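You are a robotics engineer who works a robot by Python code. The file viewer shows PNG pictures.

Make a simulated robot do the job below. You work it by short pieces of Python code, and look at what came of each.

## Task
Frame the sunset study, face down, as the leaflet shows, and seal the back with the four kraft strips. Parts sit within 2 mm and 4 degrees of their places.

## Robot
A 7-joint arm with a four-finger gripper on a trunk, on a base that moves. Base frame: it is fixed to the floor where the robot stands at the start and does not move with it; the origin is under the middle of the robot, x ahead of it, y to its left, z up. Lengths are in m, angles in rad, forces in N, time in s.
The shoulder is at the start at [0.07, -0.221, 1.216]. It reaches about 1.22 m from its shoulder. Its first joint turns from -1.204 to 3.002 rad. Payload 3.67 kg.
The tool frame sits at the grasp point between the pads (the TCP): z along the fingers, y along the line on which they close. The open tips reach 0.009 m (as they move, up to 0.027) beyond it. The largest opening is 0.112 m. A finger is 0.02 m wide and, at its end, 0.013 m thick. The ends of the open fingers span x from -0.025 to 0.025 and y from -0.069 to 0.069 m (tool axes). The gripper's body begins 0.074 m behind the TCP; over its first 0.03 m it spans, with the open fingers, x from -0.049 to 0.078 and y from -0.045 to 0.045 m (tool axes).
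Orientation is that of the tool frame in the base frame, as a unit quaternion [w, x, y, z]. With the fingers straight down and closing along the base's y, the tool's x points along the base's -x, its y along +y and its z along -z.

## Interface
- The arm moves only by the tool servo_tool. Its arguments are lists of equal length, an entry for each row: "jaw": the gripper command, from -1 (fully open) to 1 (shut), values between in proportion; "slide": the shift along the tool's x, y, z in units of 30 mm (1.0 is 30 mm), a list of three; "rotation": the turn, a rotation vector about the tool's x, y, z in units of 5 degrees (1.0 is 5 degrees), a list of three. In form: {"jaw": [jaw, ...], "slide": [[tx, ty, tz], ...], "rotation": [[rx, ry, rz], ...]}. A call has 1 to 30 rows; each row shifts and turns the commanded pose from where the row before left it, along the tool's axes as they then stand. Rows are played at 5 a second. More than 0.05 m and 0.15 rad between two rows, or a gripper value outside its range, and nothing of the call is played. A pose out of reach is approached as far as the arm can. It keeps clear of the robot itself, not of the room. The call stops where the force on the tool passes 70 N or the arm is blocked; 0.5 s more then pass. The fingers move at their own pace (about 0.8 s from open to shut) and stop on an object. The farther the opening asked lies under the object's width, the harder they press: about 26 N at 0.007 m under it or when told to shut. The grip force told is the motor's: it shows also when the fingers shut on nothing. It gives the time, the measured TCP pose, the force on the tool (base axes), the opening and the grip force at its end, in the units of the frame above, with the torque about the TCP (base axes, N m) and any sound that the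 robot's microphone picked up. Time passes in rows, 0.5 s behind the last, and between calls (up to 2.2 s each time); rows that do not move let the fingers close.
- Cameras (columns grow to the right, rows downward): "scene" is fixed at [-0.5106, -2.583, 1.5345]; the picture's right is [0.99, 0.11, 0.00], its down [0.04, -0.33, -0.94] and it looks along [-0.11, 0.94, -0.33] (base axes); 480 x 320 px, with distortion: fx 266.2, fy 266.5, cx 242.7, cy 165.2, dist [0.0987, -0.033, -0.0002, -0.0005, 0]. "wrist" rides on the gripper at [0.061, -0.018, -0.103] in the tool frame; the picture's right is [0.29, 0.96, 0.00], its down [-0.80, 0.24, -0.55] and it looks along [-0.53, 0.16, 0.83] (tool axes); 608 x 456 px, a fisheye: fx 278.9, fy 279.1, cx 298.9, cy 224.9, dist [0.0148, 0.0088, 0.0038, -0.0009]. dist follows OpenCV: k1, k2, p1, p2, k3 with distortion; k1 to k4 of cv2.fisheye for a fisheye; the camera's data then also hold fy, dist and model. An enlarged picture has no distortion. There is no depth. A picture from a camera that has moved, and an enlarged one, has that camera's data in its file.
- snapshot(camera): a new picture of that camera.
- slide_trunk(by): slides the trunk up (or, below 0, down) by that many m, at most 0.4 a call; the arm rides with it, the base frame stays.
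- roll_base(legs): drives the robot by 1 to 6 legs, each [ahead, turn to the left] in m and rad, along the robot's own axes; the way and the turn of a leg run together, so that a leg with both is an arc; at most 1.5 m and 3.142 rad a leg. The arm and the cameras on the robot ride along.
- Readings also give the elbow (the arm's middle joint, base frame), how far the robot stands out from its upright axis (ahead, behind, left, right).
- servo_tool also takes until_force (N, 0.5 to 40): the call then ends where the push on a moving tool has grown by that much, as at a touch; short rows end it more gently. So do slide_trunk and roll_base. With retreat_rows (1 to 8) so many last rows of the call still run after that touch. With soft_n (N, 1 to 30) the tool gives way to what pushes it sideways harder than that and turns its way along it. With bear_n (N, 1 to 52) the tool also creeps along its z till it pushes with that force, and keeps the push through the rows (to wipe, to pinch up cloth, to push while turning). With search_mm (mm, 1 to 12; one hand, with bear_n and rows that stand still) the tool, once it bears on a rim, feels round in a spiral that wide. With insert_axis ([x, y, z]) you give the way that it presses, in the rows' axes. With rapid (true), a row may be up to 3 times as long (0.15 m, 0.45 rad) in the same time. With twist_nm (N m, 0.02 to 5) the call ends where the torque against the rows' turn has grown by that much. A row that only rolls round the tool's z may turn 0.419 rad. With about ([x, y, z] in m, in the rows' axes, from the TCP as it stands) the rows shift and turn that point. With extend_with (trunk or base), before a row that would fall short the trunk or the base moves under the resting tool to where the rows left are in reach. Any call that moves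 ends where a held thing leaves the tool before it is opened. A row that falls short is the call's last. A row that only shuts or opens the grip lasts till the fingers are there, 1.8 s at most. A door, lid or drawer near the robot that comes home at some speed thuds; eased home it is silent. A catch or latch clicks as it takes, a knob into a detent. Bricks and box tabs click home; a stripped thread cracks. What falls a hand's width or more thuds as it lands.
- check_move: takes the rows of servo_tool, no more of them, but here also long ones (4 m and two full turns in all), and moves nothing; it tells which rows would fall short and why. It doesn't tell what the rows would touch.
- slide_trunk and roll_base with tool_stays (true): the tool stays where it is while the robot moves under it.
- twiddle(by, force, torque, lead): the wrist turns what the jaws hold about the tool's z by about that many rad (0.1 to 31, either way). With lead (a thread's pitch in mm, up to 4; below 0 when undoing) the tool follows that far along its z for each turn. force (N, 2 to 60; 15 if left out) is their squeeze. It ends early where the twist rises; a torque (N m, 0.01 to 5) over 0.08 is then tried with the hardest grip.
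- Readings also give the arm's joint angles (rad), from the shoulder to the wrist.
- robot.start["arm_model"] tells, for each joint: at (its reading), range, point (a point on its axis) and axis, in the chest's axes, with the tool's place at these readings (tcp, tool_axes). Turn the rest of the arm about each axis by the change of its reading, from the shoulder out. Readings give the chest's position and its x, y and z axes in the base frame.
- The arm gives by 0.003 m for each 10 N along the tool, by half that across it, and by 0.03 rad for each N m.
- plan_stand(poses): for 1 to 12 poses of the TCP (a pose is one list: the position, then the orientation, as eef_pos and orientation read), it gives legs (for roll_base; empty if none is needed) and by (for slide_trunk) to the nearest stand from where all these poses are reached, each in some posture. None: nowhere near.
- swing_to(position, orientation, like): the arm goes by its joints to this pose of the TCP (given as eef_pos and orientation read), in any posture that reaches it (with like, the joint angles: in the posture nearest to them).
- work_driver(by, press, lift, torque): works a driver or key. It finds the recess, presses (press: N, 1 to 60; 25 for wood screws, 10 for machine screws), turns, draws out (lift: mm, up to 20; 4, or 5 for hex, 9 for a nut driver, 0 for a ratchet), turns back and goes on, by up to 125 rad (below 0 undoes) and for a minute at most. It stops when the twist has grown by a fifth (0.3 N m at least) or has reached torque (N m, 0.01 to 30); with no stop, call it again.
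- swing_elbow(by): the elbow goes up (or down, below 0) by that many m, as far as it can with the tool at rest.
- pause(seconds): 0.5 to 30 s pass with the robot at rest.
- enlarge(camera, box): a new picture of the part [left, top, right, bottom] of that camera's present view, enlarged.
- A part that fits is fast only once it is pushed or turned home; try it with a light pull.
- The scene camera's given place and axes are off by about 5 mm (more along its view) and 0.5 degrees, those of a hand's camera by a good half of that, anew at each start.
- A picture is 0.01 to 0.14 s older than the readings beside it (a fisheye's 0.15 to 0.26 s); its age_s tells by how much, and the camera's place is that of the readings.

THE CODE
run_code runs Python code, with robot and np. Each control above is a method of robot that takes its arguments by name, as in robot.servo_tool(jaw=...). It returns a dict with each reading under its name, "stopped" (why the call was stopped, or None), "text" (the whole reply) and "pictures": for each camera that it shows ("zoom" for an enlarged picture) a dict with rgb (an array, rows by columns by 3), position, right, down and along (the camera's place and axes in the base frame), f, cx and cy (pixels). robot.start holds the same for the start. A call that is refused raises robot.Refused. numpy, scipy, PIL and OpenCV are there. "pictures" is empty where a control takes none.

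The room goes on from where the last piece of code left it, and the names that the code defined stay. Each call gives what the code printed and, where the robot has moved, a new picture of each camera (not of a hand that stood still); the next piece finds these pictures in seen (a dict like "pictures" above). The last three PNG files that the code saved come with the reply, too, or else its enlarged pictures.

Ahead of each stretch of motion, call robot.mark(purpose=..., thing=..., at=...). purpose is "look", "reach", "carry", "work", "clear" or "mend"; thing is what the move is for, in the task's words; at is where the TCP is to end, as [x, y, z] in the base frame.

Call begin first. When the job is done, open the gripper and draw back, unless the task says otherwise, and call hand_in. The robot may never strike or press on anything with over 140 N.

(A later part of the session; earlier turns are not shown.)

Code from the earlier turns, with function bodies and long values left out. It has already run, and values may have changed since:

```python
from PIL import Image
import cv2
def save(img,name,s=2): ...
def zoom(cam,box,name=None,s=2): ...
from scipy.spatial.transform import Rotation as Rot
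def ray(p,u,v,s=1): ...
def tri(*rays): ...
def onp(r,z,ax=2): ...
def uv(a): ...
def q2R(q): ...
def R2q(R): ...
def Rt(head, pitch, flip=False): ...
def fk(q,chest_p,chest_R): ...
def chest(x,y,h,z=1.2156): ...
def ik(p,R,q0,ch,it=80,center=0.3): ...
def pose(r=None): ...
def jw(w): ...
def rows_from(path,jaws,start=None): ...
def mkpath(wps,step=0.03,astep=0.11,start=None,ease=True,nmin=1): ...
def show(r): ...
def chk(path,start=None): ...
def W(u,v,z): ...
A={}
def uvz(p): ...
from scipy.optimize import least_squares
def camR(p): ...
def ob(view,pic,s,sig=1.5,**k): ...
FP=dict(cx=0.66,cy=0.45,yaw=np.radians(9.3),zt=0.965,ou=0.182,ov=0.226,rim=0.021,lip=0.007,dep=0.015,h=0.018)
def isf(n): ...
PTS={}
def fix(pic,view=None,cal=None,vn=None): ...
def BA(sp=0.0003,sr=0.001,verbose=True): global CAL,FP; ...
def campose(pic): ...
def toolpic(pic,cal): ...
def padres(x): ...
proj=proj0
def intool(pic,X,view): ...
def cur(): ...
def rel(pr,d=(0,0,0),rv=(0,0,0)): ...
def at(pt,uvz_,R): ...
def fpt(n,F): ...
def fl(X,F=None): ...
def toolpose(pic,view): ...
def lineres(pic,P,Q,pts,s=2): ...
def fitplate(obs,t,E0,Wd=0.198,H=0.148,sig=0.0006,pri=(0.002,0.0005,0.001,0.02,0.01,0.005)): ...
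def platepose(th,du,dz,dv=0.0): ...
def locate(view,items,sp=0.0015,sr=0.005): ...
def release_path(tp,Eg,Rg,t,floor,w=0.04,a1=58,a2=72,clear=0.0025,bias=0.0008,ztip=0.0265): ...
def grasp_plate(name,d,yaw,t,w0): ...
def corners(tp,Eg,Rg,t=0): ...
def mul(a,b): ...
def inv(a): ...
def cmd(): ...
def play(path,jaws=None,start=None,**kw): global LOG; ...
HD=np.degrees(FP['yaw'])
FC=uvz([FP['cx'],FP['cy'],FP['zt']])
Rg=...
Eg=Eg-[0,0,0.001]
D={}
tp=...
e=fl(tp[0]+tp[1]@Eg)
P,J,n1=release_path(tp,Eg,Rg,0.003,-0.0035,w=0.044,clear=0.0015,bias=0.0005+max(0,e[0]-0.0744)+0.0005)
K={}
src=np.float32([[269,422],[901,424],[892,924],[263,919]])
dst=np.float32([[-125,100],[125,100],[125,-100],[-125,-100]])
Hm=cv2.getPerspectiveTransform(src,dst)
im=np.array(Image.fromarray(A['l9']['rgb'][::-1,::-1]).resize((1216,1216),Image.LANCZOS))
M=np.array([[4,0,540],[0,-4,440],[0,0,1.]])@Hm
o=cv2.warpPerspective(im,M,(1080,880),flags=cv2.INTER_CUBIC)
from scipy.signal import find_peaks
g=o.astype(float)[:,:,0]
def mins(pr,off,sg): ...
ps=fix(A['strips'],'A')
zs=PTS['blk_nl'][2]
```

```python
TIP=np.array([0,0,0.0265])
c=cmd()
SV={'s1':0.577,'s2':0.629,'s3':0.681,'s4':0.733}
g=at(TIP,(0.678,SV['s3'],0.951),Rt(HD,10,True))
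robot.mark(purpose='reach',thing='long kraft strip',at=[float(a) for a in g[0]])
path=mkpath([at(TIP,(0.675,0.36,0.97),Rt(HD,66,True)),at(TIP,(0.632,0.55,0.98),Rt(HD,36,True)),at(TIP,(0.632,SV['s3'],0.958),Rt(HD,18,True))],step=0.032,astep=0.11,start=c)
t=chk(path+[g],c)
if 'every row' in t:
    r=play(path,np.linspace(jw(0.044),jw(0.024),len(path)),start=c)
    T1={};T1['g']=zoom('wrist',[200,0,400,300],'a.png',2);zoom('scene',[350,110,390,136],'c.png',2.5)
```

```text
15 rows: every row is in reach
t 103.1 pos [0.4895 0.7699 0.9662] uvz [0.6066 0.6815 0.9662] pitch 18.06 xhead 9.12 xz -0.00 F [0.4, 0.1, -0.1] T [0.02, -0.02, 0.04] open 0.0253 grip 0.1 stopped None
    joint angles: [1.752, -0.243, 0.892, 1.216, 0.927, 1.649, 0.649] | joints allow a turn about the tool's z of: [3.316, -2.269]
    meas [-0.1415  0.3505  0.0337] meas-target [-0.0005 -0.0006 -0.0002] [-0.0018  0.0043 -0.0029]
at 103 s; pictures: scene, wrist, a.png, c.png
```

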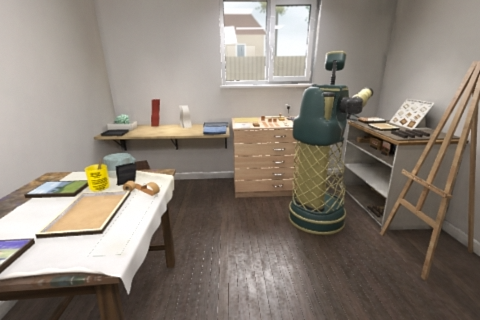

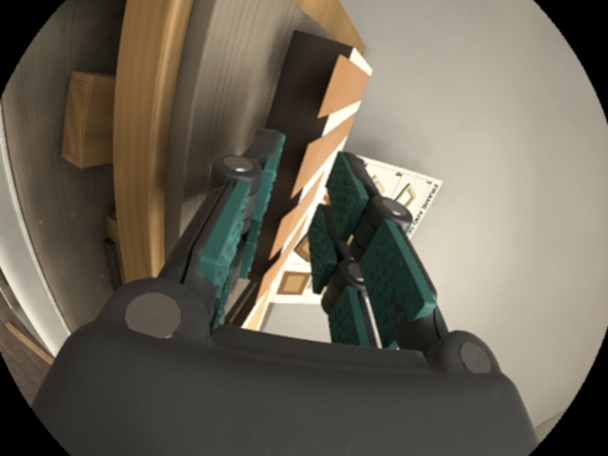

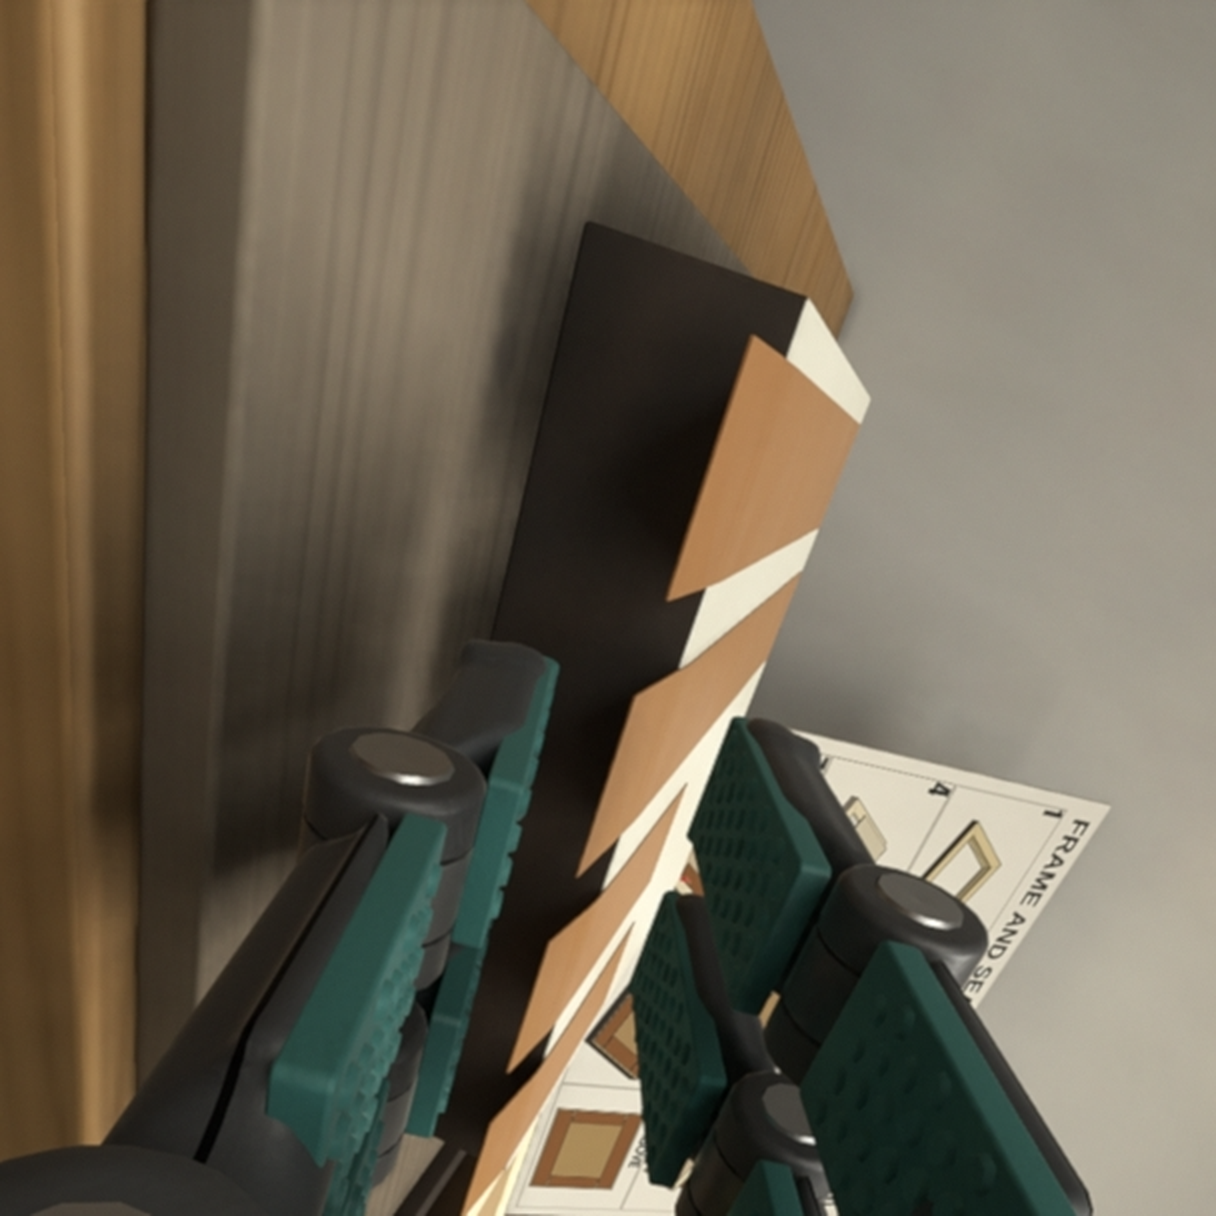

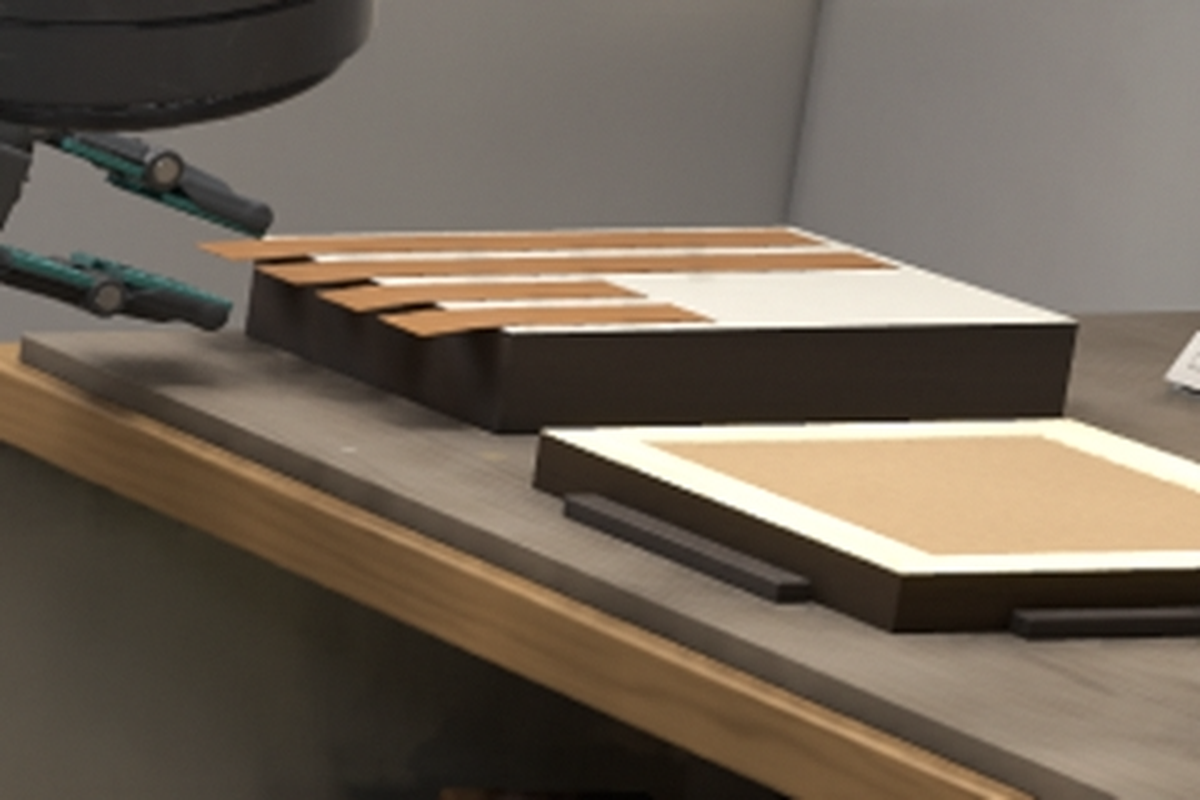

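```python
ob('T1',T1['g'],2,s4b=(753,334),s4a=(666,602),s3b=(635,695),s3a=(577,879),s2b=(549,942),s2a=(507,1075),s1b=(491,1123),blk_nh=(807,298),blk_fh=(871,399),s4c=(818,529),s3c=(768,660),s2d=(688,782))
ob('A',A['strips'],2,s2a=(512,431),s2b=(651,436),s3a=(715,439),s3b=(853,444),s4a=(912,446),s4b=(1047,451),s3c=(265,1059),s4c=(372,1060),blk_fh=(455,1072),blk_nh=(950,579))
BA(sp=0.001,sr=0.004)
for n in ('s1a','s1b','s2a','s2b','s3a','s3b','s4a','s4b','s3c','s4c','blk_nh','blk_nl','blk_fh'):print(n,uvz(PTS[n]),intool(T1['g'],PTS[n],'T1'))
tp=toolpose(T1['g'],'T1');cp=campose(T1['g']);print(uvz(tp[0]-cp[0]),uvz(Rot.from_matrix(tp[1]@cp[1].T).as_rotvec()))
```

```text
cost 60.699282883605434 n 411
CAL [ 0.0004 -0.0008  0.0044 -0.0006  0.0021  0.0015] [0.0003 0.0004 0.0007 0.0017 0.0016 0.0013]
{'cx': (0.6853, 0.0007), 'cy': (0.4453, 0.0006), 'yaw': (0.1608, 0.0016), 'zt': (0.9326, 0.0009), 'ou': (0.1998, 0.0004), 'ov': (0.2498, 0.0005), 'rim': (0.0245, 0.0001), 'lip': (0.0067, 0.0001), 'dep': (0.0174, 0.0003), 'h': (0.0205, 0.0003), 'ch': (0.0007, 0.0001)} 9.212265362055245
A [ 0.0001  0.0008 -0.0003  0.0087  0.0021  0.0018]
B [-0.0003  0.0006  0.0002 -0.0024  0.0001  0.0011]
C [-0.0008 -0.0011 -0.0006  0.0004  0.0031 -0.0085]
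D [-0.0004  0.0001  0.0009 -0.0016 -0.0014 -0.0027]
H1 [ 0.0005 -0.0016 -0.0009  0.0001  0.0014 -0.    ]
H2 [-0.0002  0.0017  0.0007 -0.     -0.0006  0.0011]
H3 [ 0.0005  0.0001  0.0005 -0.     -0.0018  0.0007]
S [ 0.0002  0.0001 -0.0002 -0.0011  0.0018  0.0051]
T1 [-0.0004  0.     -0.0004 -0.0003 -0.002   0.0016]
  big B i_nl [-3.0332 -0.1374]
  big D i_fh [-7.4546  3.7601]
  big D i_nl [ 0.4371 -6.0708]
s1a [0.6525 0.558  0.9497] [-0.1222 -0.0001  0.0498]
s1b [0.6527 0.5943 0.9496] [-0.0859 -0.0002  0.0499]
s2a [0.6526 0.6097 0.9499] [-0.0705  0.0001  0.0496]
s2b [0.6527 0.6459 0.9499] [-0.0343  0.      0.0495]
s3a [0.6524 0.6615 0.9515] [-0.0187  0.0014  0.0487]
s3b [0.6524 0.6977 0.9513] [0.0176 0.0012 0.0487]
s4a [0.6524 0.7131 0.9515] [0.033  0.0013 0.0485]
s4b [0.6525 0.7492 0.9516] [0.069  0.0014 0.0485]
s3c [0.8931 0.6617 0.9527] [-0.0175  0.0781  0.2769]
s4c [0.8933 0.7131 0.9522] [0.0339 0.0775 0.277 ]
blk_nh [0.6827 0.7576 0.9521] [0.0776 0.0113 0.077 ]
blk_nl [0.6826 0.5496 0.9517] [-0.1304  0.0112  0.0778]
blk_fh [0.9008 0.7578 0.9524] [0.0786 0.08   0.2839]
[-0.0005 -0.     -0.0005] [ 0.0022  0.0006 -0.0013]
at 103 s; pictures: none, as the robot has not moved
```

```python
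U,V=uv(np.degrees(FP['yaw']));HD=np.degrees(FP['yaw']);FC=uvz([FP['cx'],FP['cy'],FP['zt']]);ZT=FC[2];UF=FC[0]+0.075;VC=FC[1]
SV={k:uvz((PTS[k+'a']+PTS[k+'b'])/2)[1] for k in ('s1','s2','s3','s4')};print(SV)
c=cmd();v=SV['s3']
g=at(TIP,(0.6783,v+0.0003,0.9525),Rt(HD,8,True))
path=mkpath([at(TIP,(0.652,v,0.9535),Rt(HD,11,True)),g],step=0.012,astep=0.06,start=c);n=len(path)
r=play(path+[g]*3,list(np.linspace(jw(0.024),jw(0.016),n))+[1]*3,start=c)
T2={};T2['g']=zoom('wrist',[250,0,400,220],'a.png',2);T2['pose']=cur()
robot.mark(purpose='carry',thing='long kraft strip',at=[float(a) for a in W(FC[0]+0.078,VC-0.11,ZT+0.03)])
def peel(l,v,phi=60,pmax=45): 
    return at(TIP,(0.6783+l*(1-np.cos(np.radians(phi))),v,0.9525+l*np.sin(np.radians(phi))),Rt(HD,min(pmax,8+l/0.06*30),True))
path=[peel(l,v) for l in np.arange(1,11)*0.007]
r=play(path,1,until_force=8)
T2['h']=zoom('wrist',[200,0,400,300],'b.png',2);zoom('scene',[350,105,395,135],'c.png',2.5);
```

```text
{'s1': np.float64(0.5762742467254174), 's2': np.float64(0.6279698574785649), 's3': np.float64(0.6797864305466187), 's4': np.float64(0.7313034072940331)}
t 105.6 pos [0.5349 0.7764 0.9575] uvz [0.6523 0.6808 0.9575] pitch 7.66 xhead 9.49 xz -0.11 F [-1.3, 0.0, 4.7] T [0.07, -0.14, -0.02] open 0.0004 grip 20.2 stopped None
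    mean force: [-0.52, -0.55, 4.39] | joint angles: [1.717, -0.269, 0.771, 1.14, 0.817, 1.655, 0.681] | joints allow a turn about the tool's z of: [3.142, -1.571]
    meas [-0.0964  0.351   0.0254] meas-target [-0.0007  0.0008  0.0018] [-0.0015 -0.0083  0.0047]
t 106.8 pos [0.5353 0.7765 0.9601] uvz [0.6527 0.6808 0.9601] pitch 11.05 xhead 9.68 xz 0.01 F [-0.9, 1.1, 0.0] T [0.05, 0.02, 0.13] open 0.0004 grip 20.1 stopped stopped in row 2: the force on the tool changed by as much as was asked; the commanded pose now lies on the row's line, as far along as the tool got
    joint angles: [1.731, -0.248, 0.803, 1.155, 0.845, 1.627, 0.66] | joints allow a turn about the tool's z of: [3.316, -1.92] | stopped in row 2: the force on the tool changed by as much as was asked; the commanded pose now lies on the row's line, as far along as the tool got
    meas [-0.0936  0.3506  0.0292] meas-target [-0.0397  0.0007 -0.0693] [ 0.0027 -0.5546  0.0062]
at 107 s; pictures: scene, wrist, a.png, b.png, c.png
```

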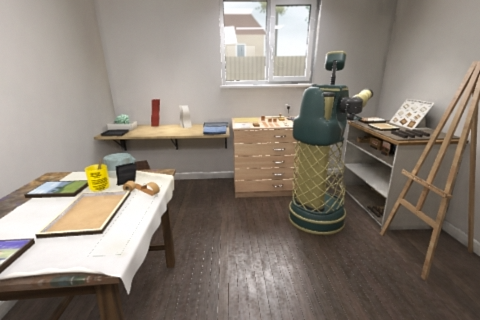

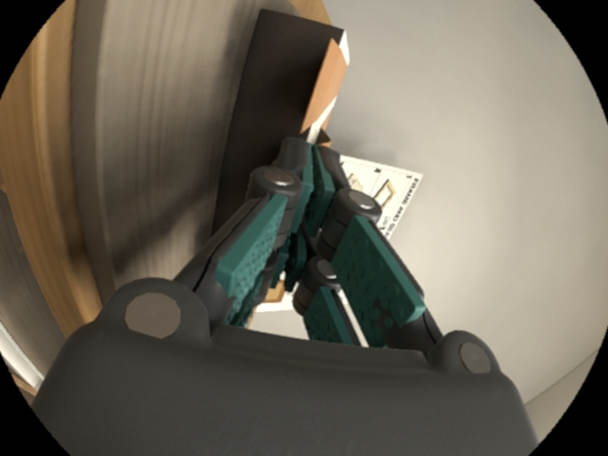

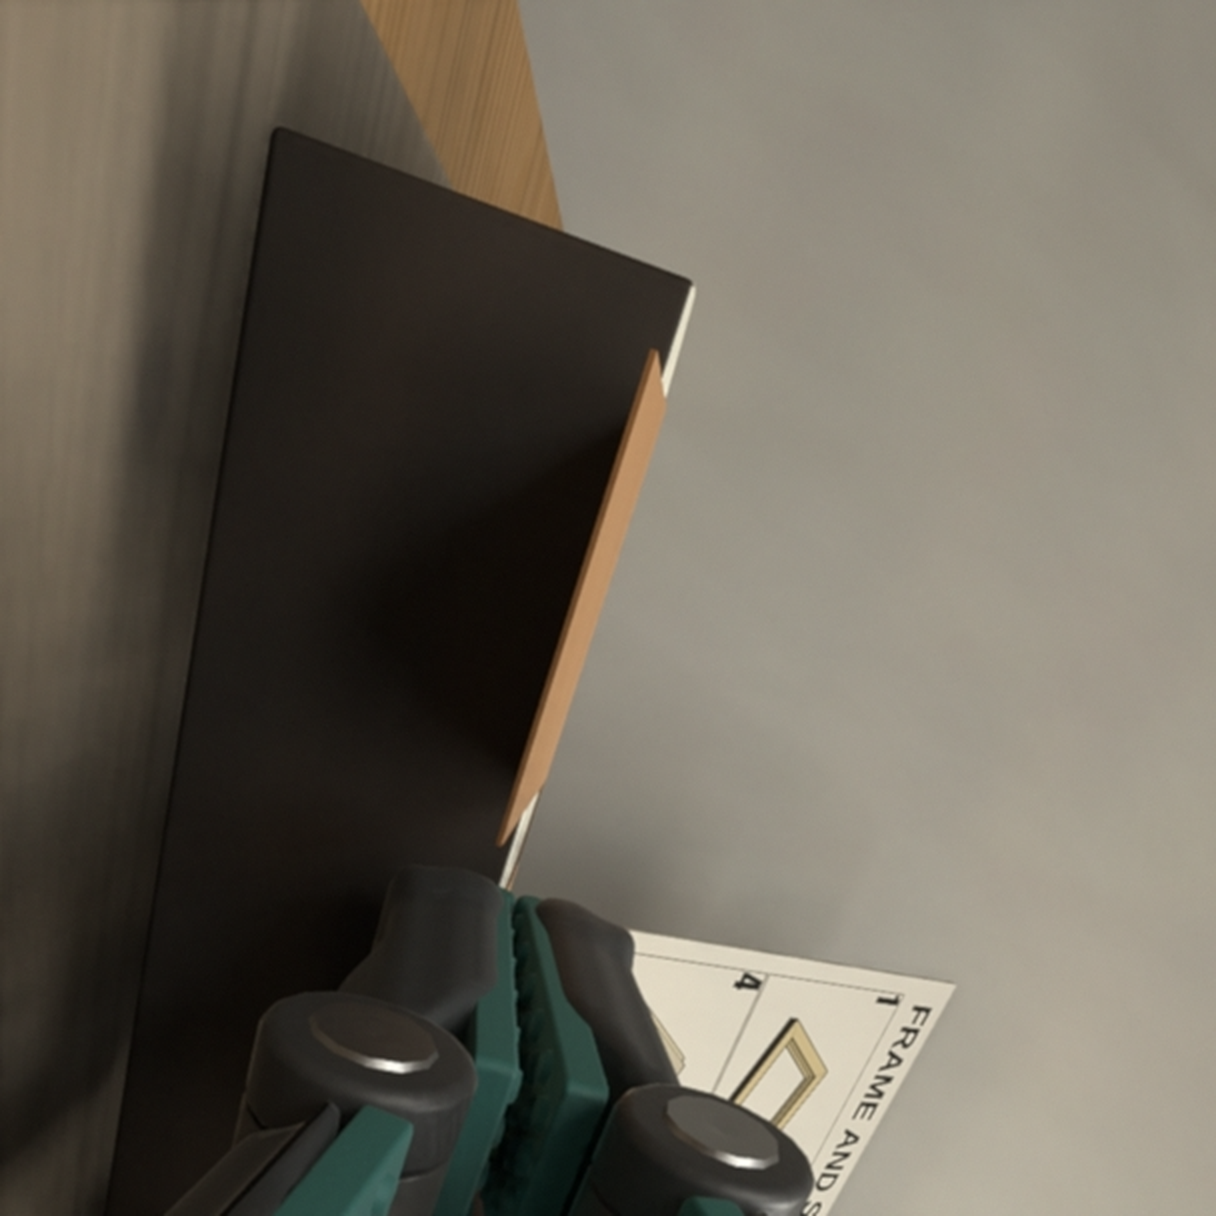

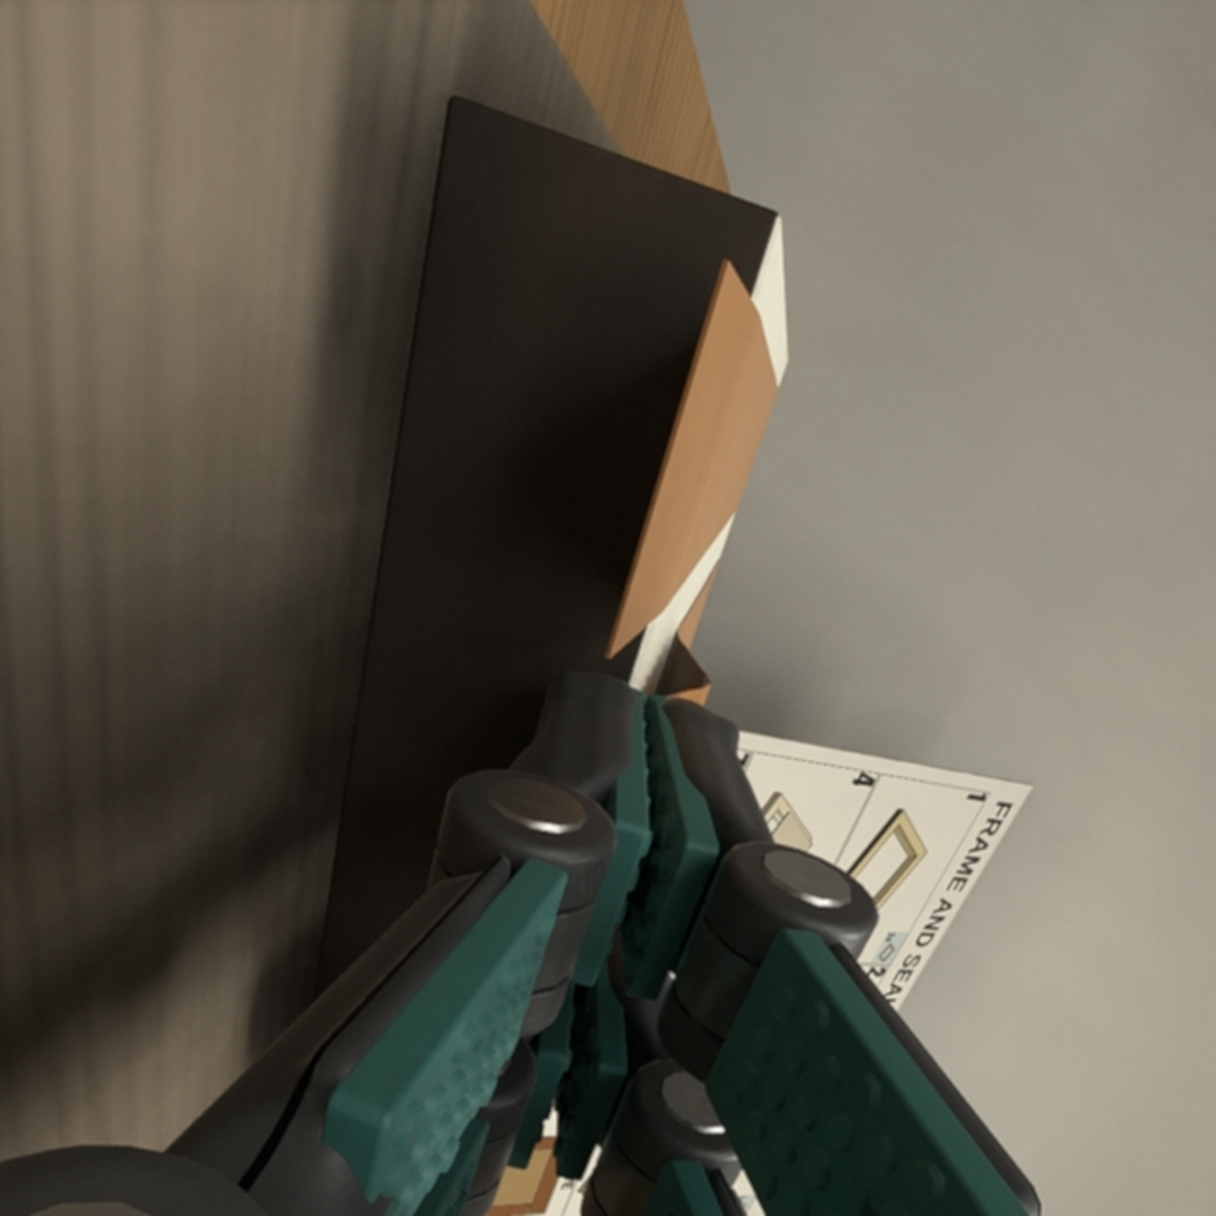

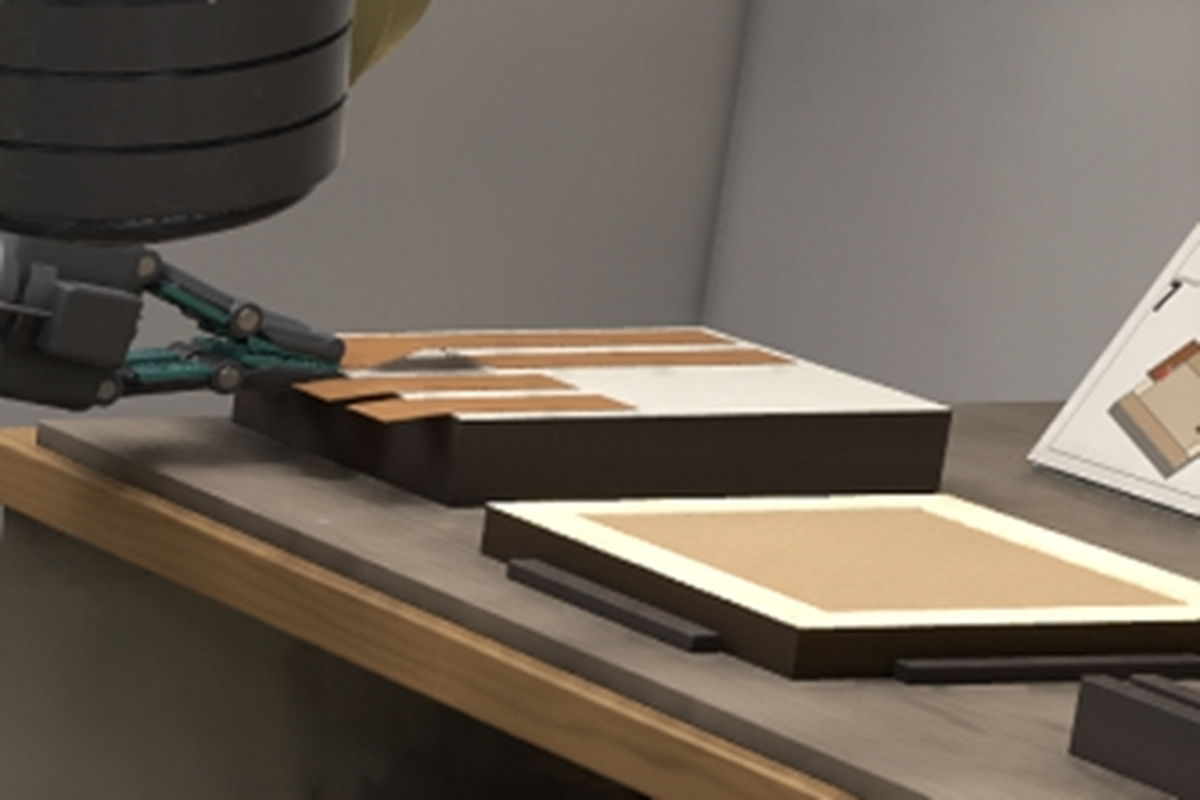

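```python
path=[peel(l,v) for l in np.arange(2,16)*0.008]
r=play(path,1,until_force=12)
T2['h']=zoom('wrist',[200,0,400,300],'b.png',2);zoom('scene',[350,95,410,135],'c.png',2.5);
```

```text
t 112.5 pos [0.602  0.7857 1.0723] uvz [0.72   0.6792 1.0723] pitch 45.41 xhead 9.05 xz 0.06 F [-0.3, 0.6, -0.4] T [0.0, -0.02, 0.03] open 0.0004 grip 21.1 stopped None
    joint angles: [1.829, -0.038, 1.129, 1.072, 1.239, 1.438, 0.223] | joints allow a turn about the tool's z of: [3.491, -3.142]
    meas [-0.0278  0.3502  0.1399] meas-target [ 0.0003  0.0003 -0.0027] [-0.0012  0.0062 -0.0022]
at 112 s; pictures: scene, wrist, b.png, c.png
```

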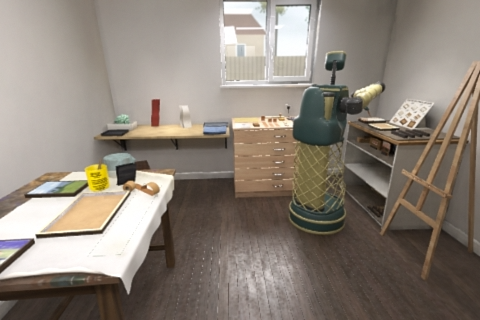

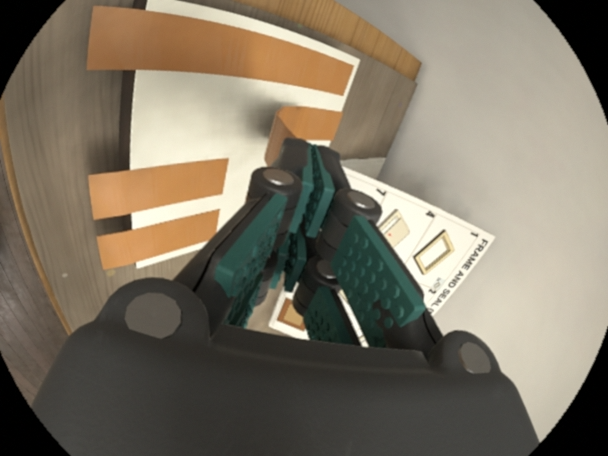

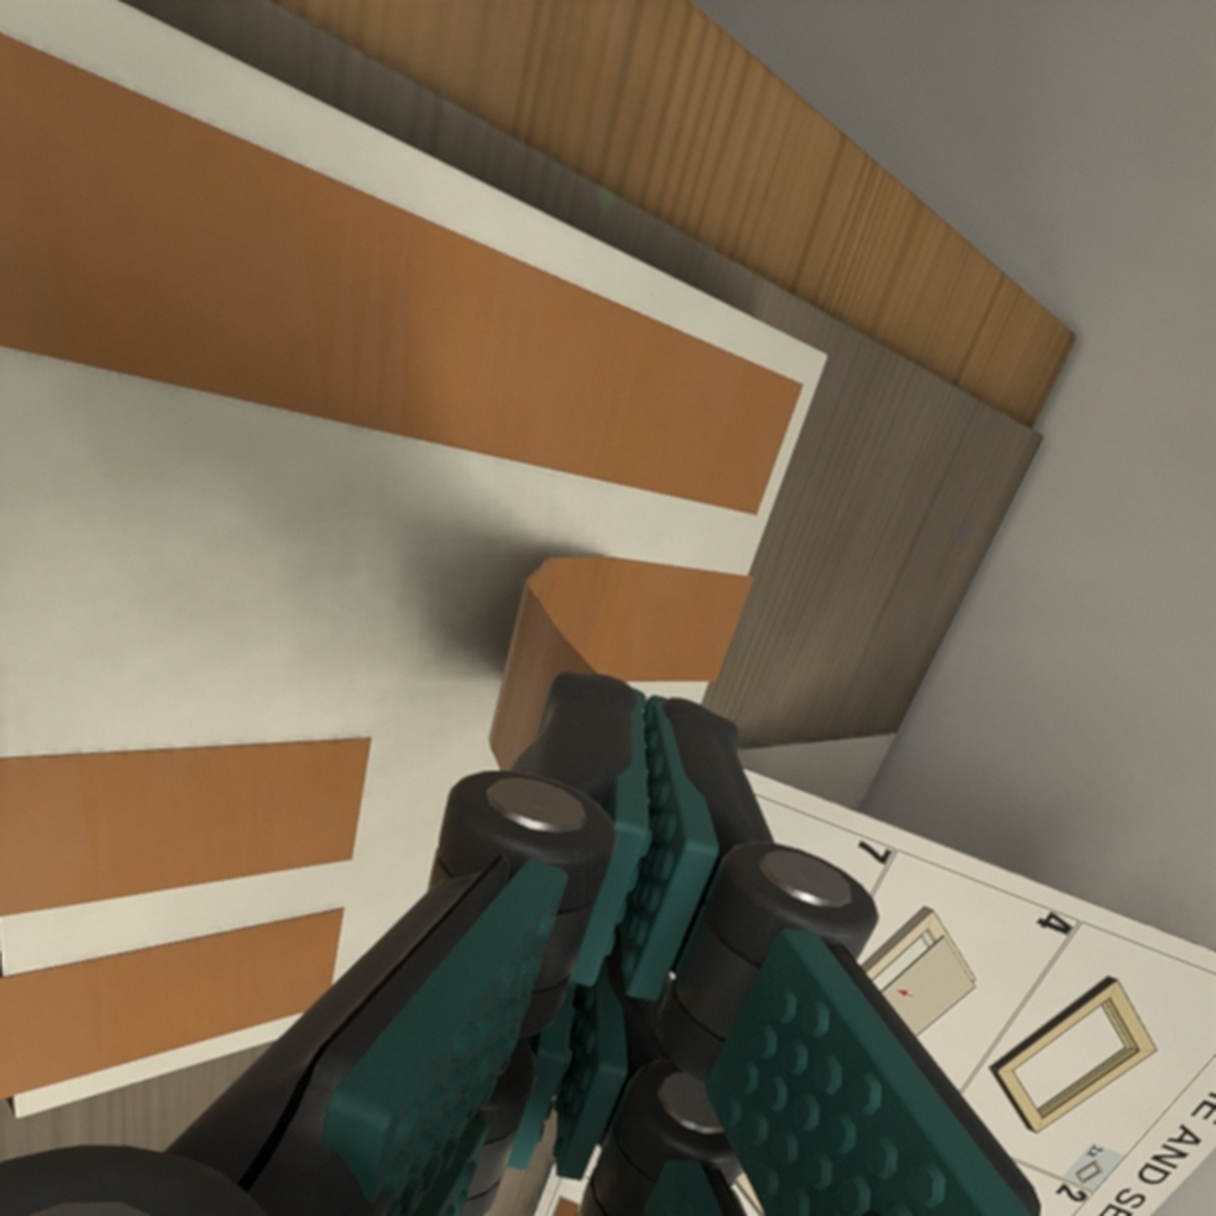

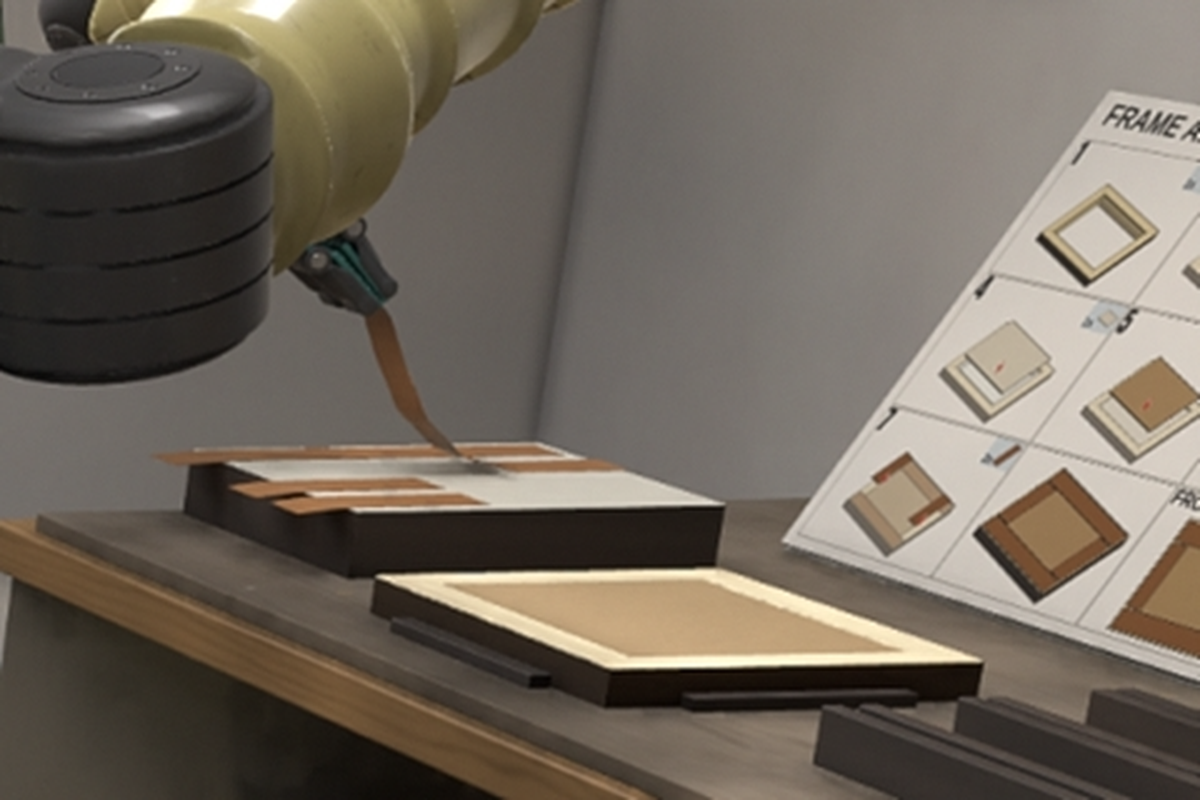

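```python
def FW(du,dv,dz): return np.array([FC[0]+du,FC[1]+dv,ZT+dz])
c=cmd()
up=mkpath([at(TIP,(0.752,v-0.002,1.18),Rt(HD,48,True))],step=0.018,start=c,ease=False)
hov=at(TIP,FW(0.078,0.105,0.232),Rt(HD+90,50,True))
path=up+mkpath([at(TIP,(0.757,0.65,1.192),Rt(HD+10,49,True)),at(TIP,(0.80,0.51,1.188),Rt(HD+62,50,True)),hov],step=0.02,astep=0.10,start=up[-1],ease=True)
t=chk(path,c)
if 'every row' in t:
    r=play(path,1,start=c)
    zoom('scene',[355,90,425,137],'c.png',2.5);
```

```text
26 rows: every row is in reach
t 118.8 pos [0.7482 0.5455 1.1839] uvz [0.8259 0.4187 1.1839] pitch 50.08 xhead -261.21 xz 0.35 F [-0.3, -0.2, 1.2] T [0.02, 0.04, -0.02] open 0.0004 grip 20.2 stopped None
    joint angles: [1.805, 0.798, 1.492, 1.538, 1.876, 0.983, -1.791] | joints allow a turn about the tool's z of: [5.236, -1.222]
    meas [0.0782 0.0879 0.2518] meas-target [ 0.0002 -0.0001 -0.0005] [-0.001   0.0047 -0.0046]
at 119 s; pictures: scene, wrist, c.png
```

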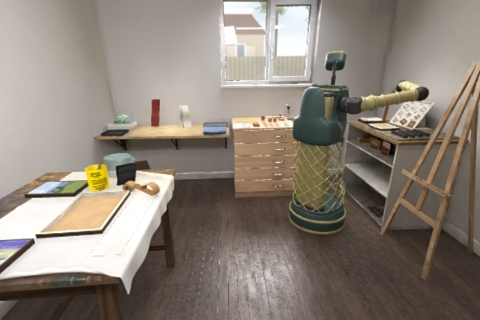

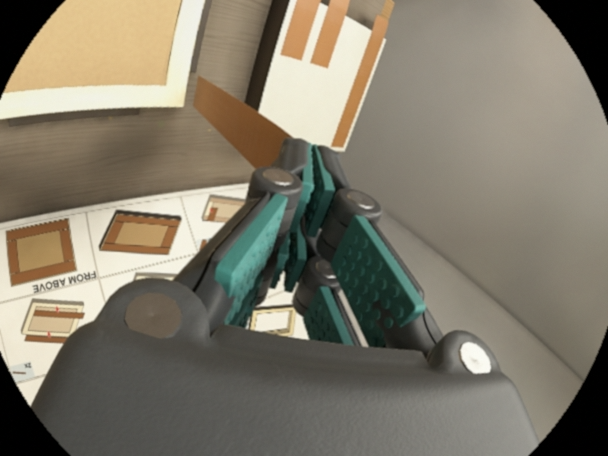

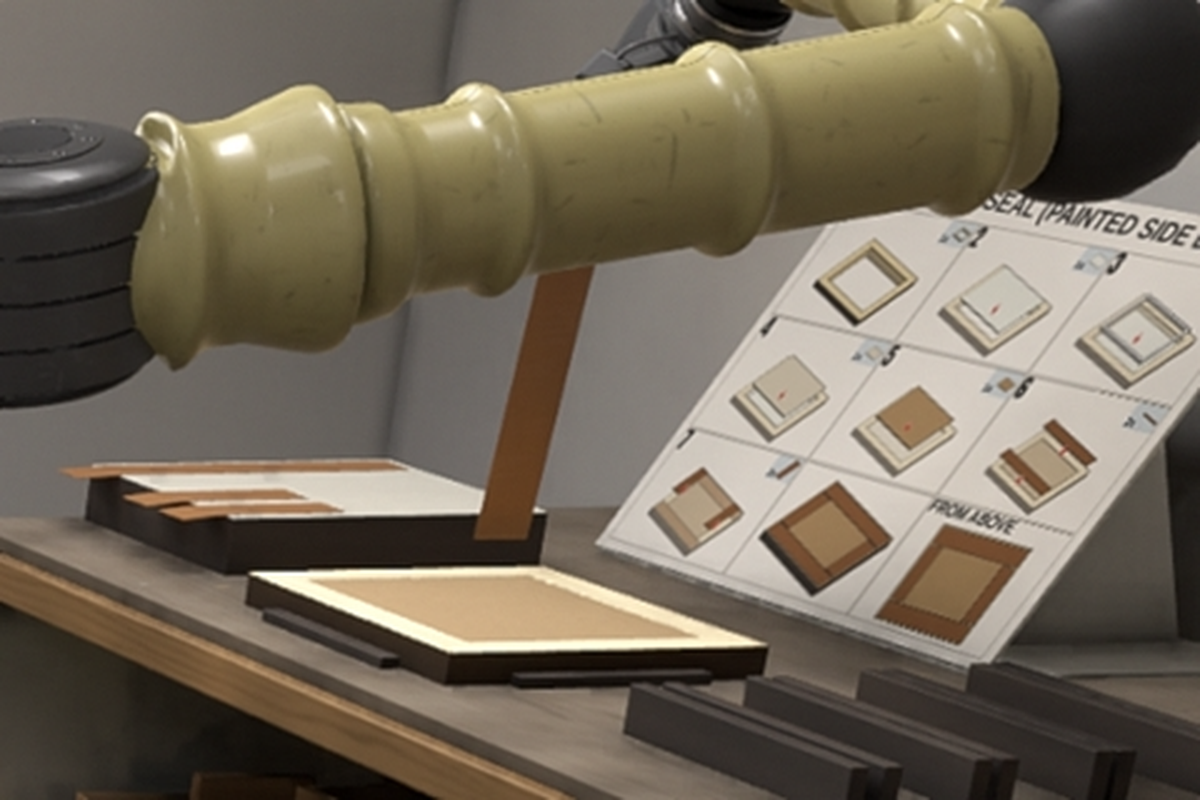

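```python
L1={}
L1['e']=zoom('wrist',[150,55,240,130],'a.png',2)
L1['f']=zoom('wrist',[60,0,300,180],'b.png',2)
SB=[362,112,407,142]
L1['s']=zoom('scene',SB,'c.png',2.5)
```

```text
at 119 s; pictures: a.png, b.png, c.png
```

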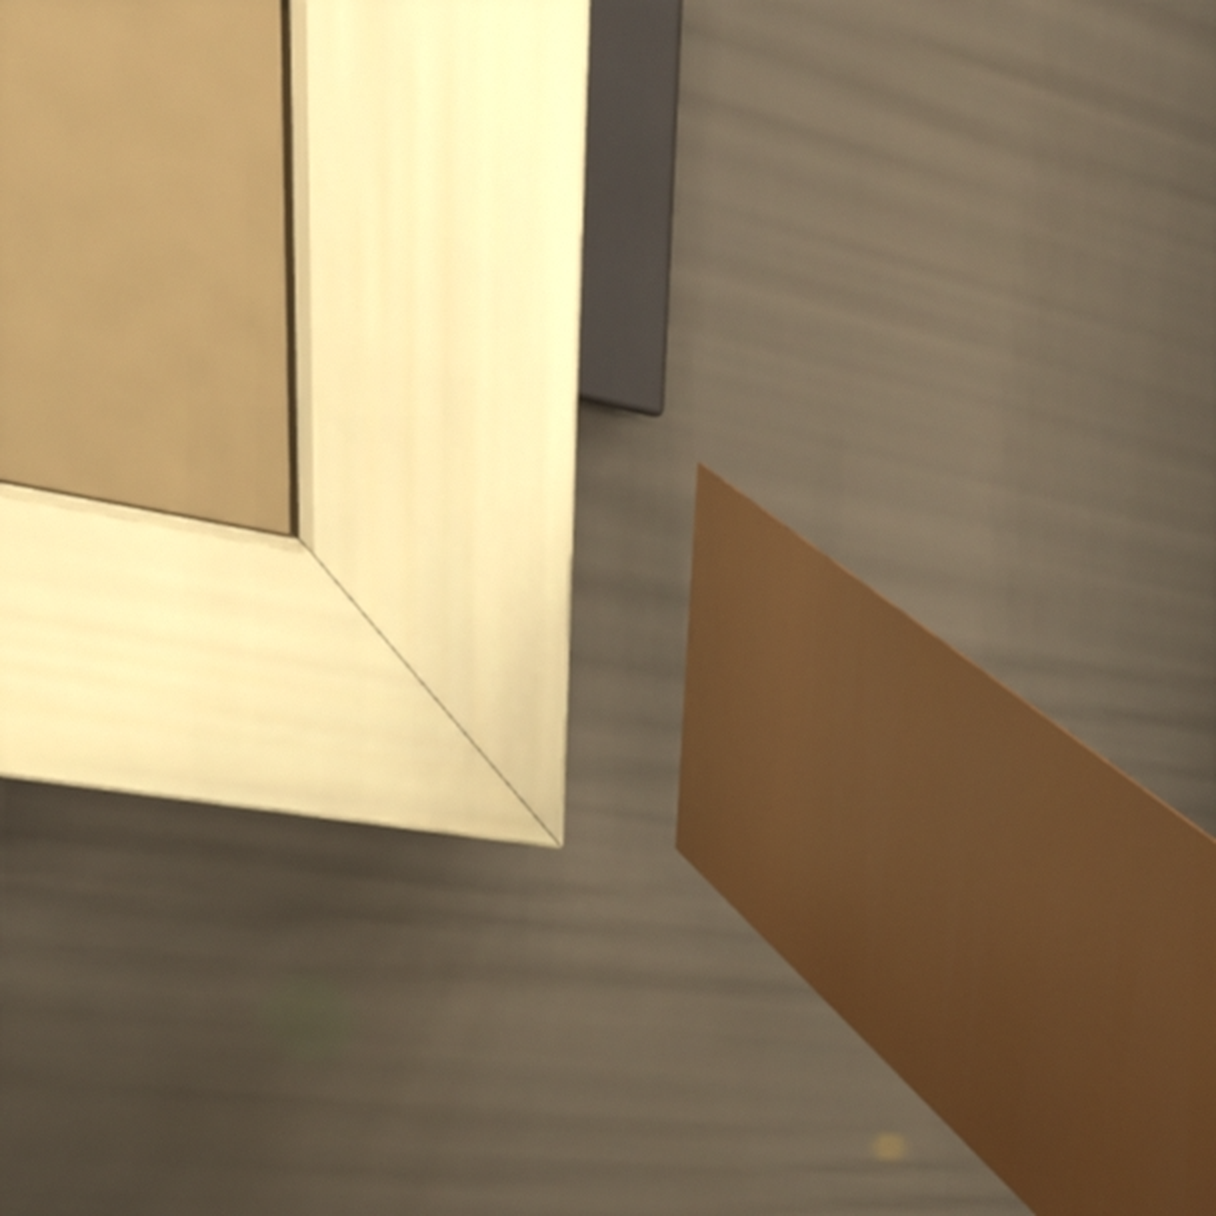

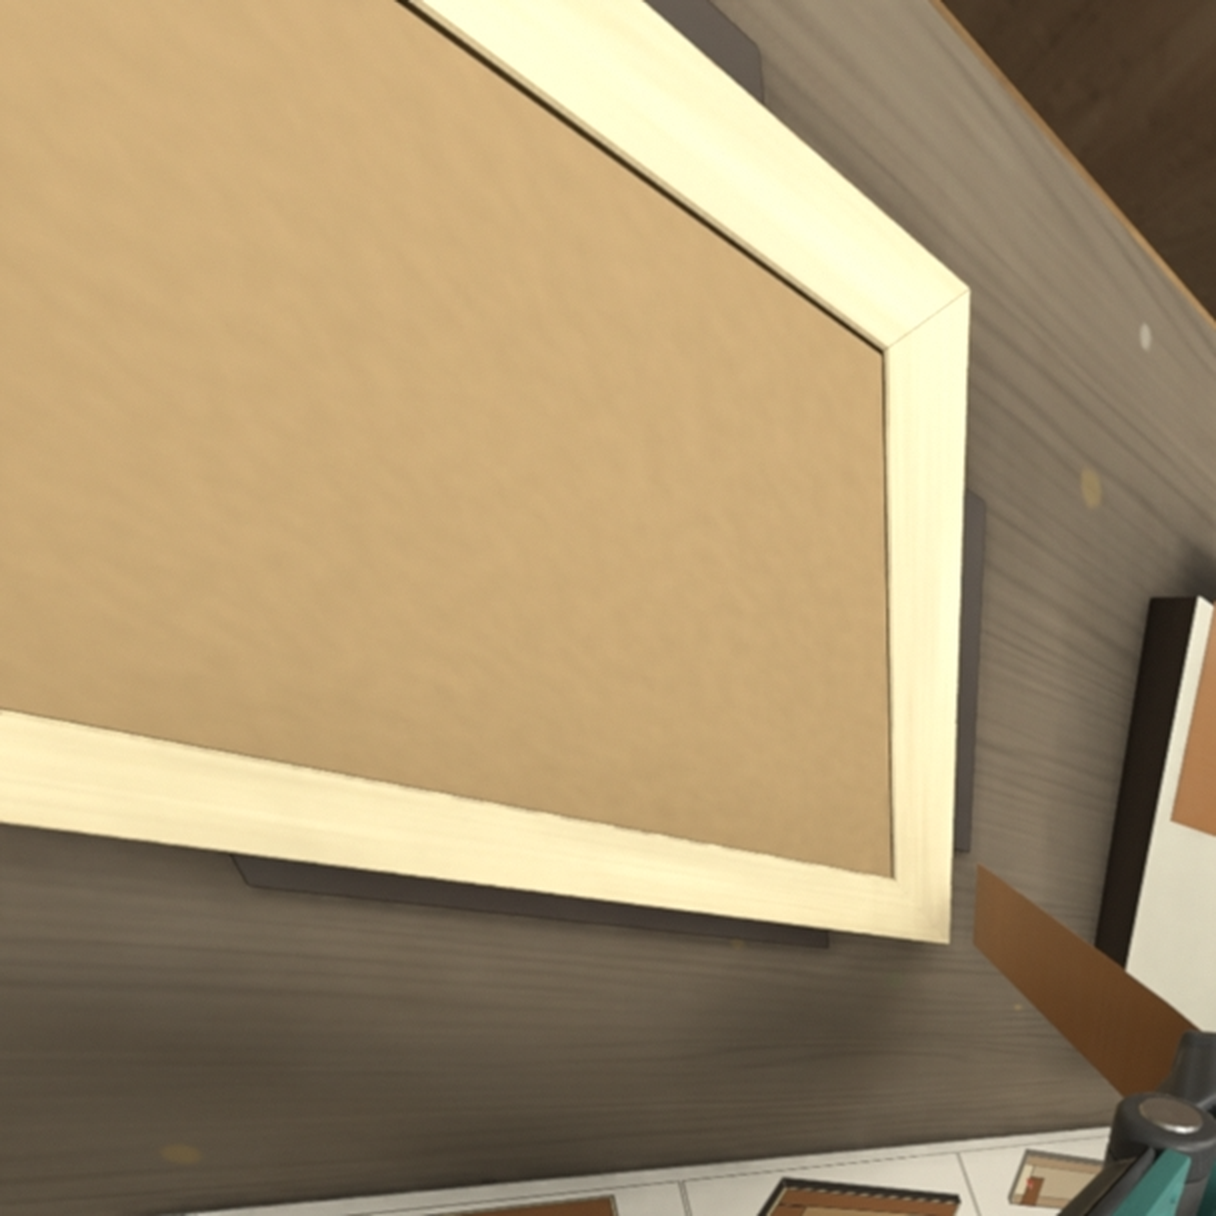

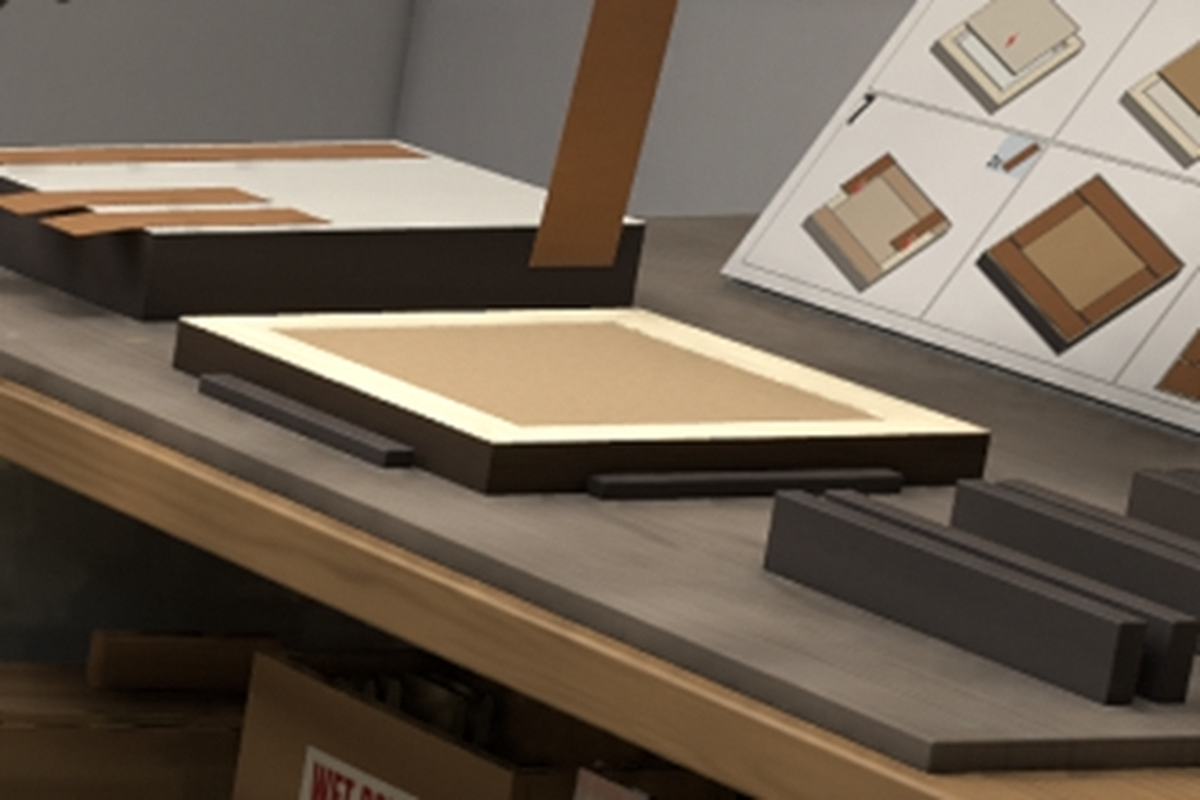

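```python
FP['ou']=0.2;FP['ov']=0.25;FP['rim']=0.024;FP['ch']=0.001
sc=dict(o_nh=(180,316),o_nl=(493,443),o_fl=(991,432),o_fh=(638,308),b_nl=(485,493),b_nh=(173,365),b_fl=(982,481))
def res(x):
    c=fix(L1['s'],cal=np.zeros(6),vn=x);return np.r_[np.concatenate([(proj(c,fpt(n,FP),2.5)[0]-a)/1.0 for n,a in sc.items()]),x[:3]/0.007,x[3:]/0.009]
s=least_squares(res,np.zeros(6),x_scale=0.001);SCAL=s.x;print(SCAL,s.fun.round(1))
def sfix(p): return fix(p,cal=np.zeros(6),vn=SCAL)
tp=locate('L1',[(L1['e'],dict(o_fh=(564,849),w_fh=(298,538))),(L1['f'],dict(o_nh=(970,290),o_fh=(949,943),w_nh=(886,350),o_fl__o_fh=[(0,822)],o_nl__o_nh=[(643,0)],w_fl__w_fh=[(0,711)],w_nl__w_nh=[(409,0)]))],sp=0.002)
for (a,b),(c_,d) in (((698,462),(528,266)),((675,848),(613,265))):
    X,e=tri(ray(fix(L1['e'],'L1'),a,b,2),ray(sfix(L1['s']),c_,d,2.5));print(fl(X),e,fl(onp(ray(fix(L1['e'],'L1'),a,b,2),X[2])))
print('tip',fl(tp[0]+tp[1]@TIP),'x axis',uvz(tp[1][:,0]))
print('frame shift',[uvz(PTS[n]-onp(ray(fix(L1['f'],'L1'),a,b,2),PTS[n][2])) for n,a,b in (('dot1',1146,336),('dot2',1091,488),('dot5',181,1154))])
def onv(r,val,ax):
    o,d=r;return o+d*(val-o@ax)/(d@ax)
print('edges up',[fl(onv(ray(sfix(L1['s']),a,b,2.5),VC+0.122,V)) for a,b in ((593,0),(678,0),(528,266),(613,265))])
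```

```text
[ 0.0016 -0.0014 -0.0049 -0.0067  0.0058  0.0111] [-0.7  0.9  0.8 -1.4 -0.1 -0.9  1.1 -0.4  0.3  0.3 -0.8 -0.1 -0.8  1.6  0.2 -0.2 -0.7 -0.7  0.6  1.2]
locate [-0.4 -0.2  0.4  0.3  0.  -0.5  0.1  0.5 -0.6  0.3  0.1 -0.2  0.7 -0.1 -0.4 -0.2  0.  -0.2 -0.2  0.1] 
 true-meas [-0.     -0.0005 -0.0007] [-0.0001 -0.0001 -0.0013]
[0.056  0.132  0.0167] [0.003, 0.003] [0.0585 0.1304 0.0167]
[0.092  0.1313 0.0169] [0.0025, 0.0025] [0.0941 0.13   0.0169]
tip [0.0782 0.1044 0.2307] x axis [-1.      0.0059  0.0046]
frame shift [array([ 0.0005, -0.0002,  0.    ]), array([ 0.0005, -0.    ,  0.    ]), array([ 0.0004, -0.0012,  0.    ])]
edges up [array([0.0558, 0.122 , 0.1307]), array([0.0924, 0.122 , 0.13  ]), array([0.0466, 0.122 , 0.0193]), array([0.0836, 0.122 , 0.019 ])]
at 119 s; pictures: none, as the robot has not moved
```

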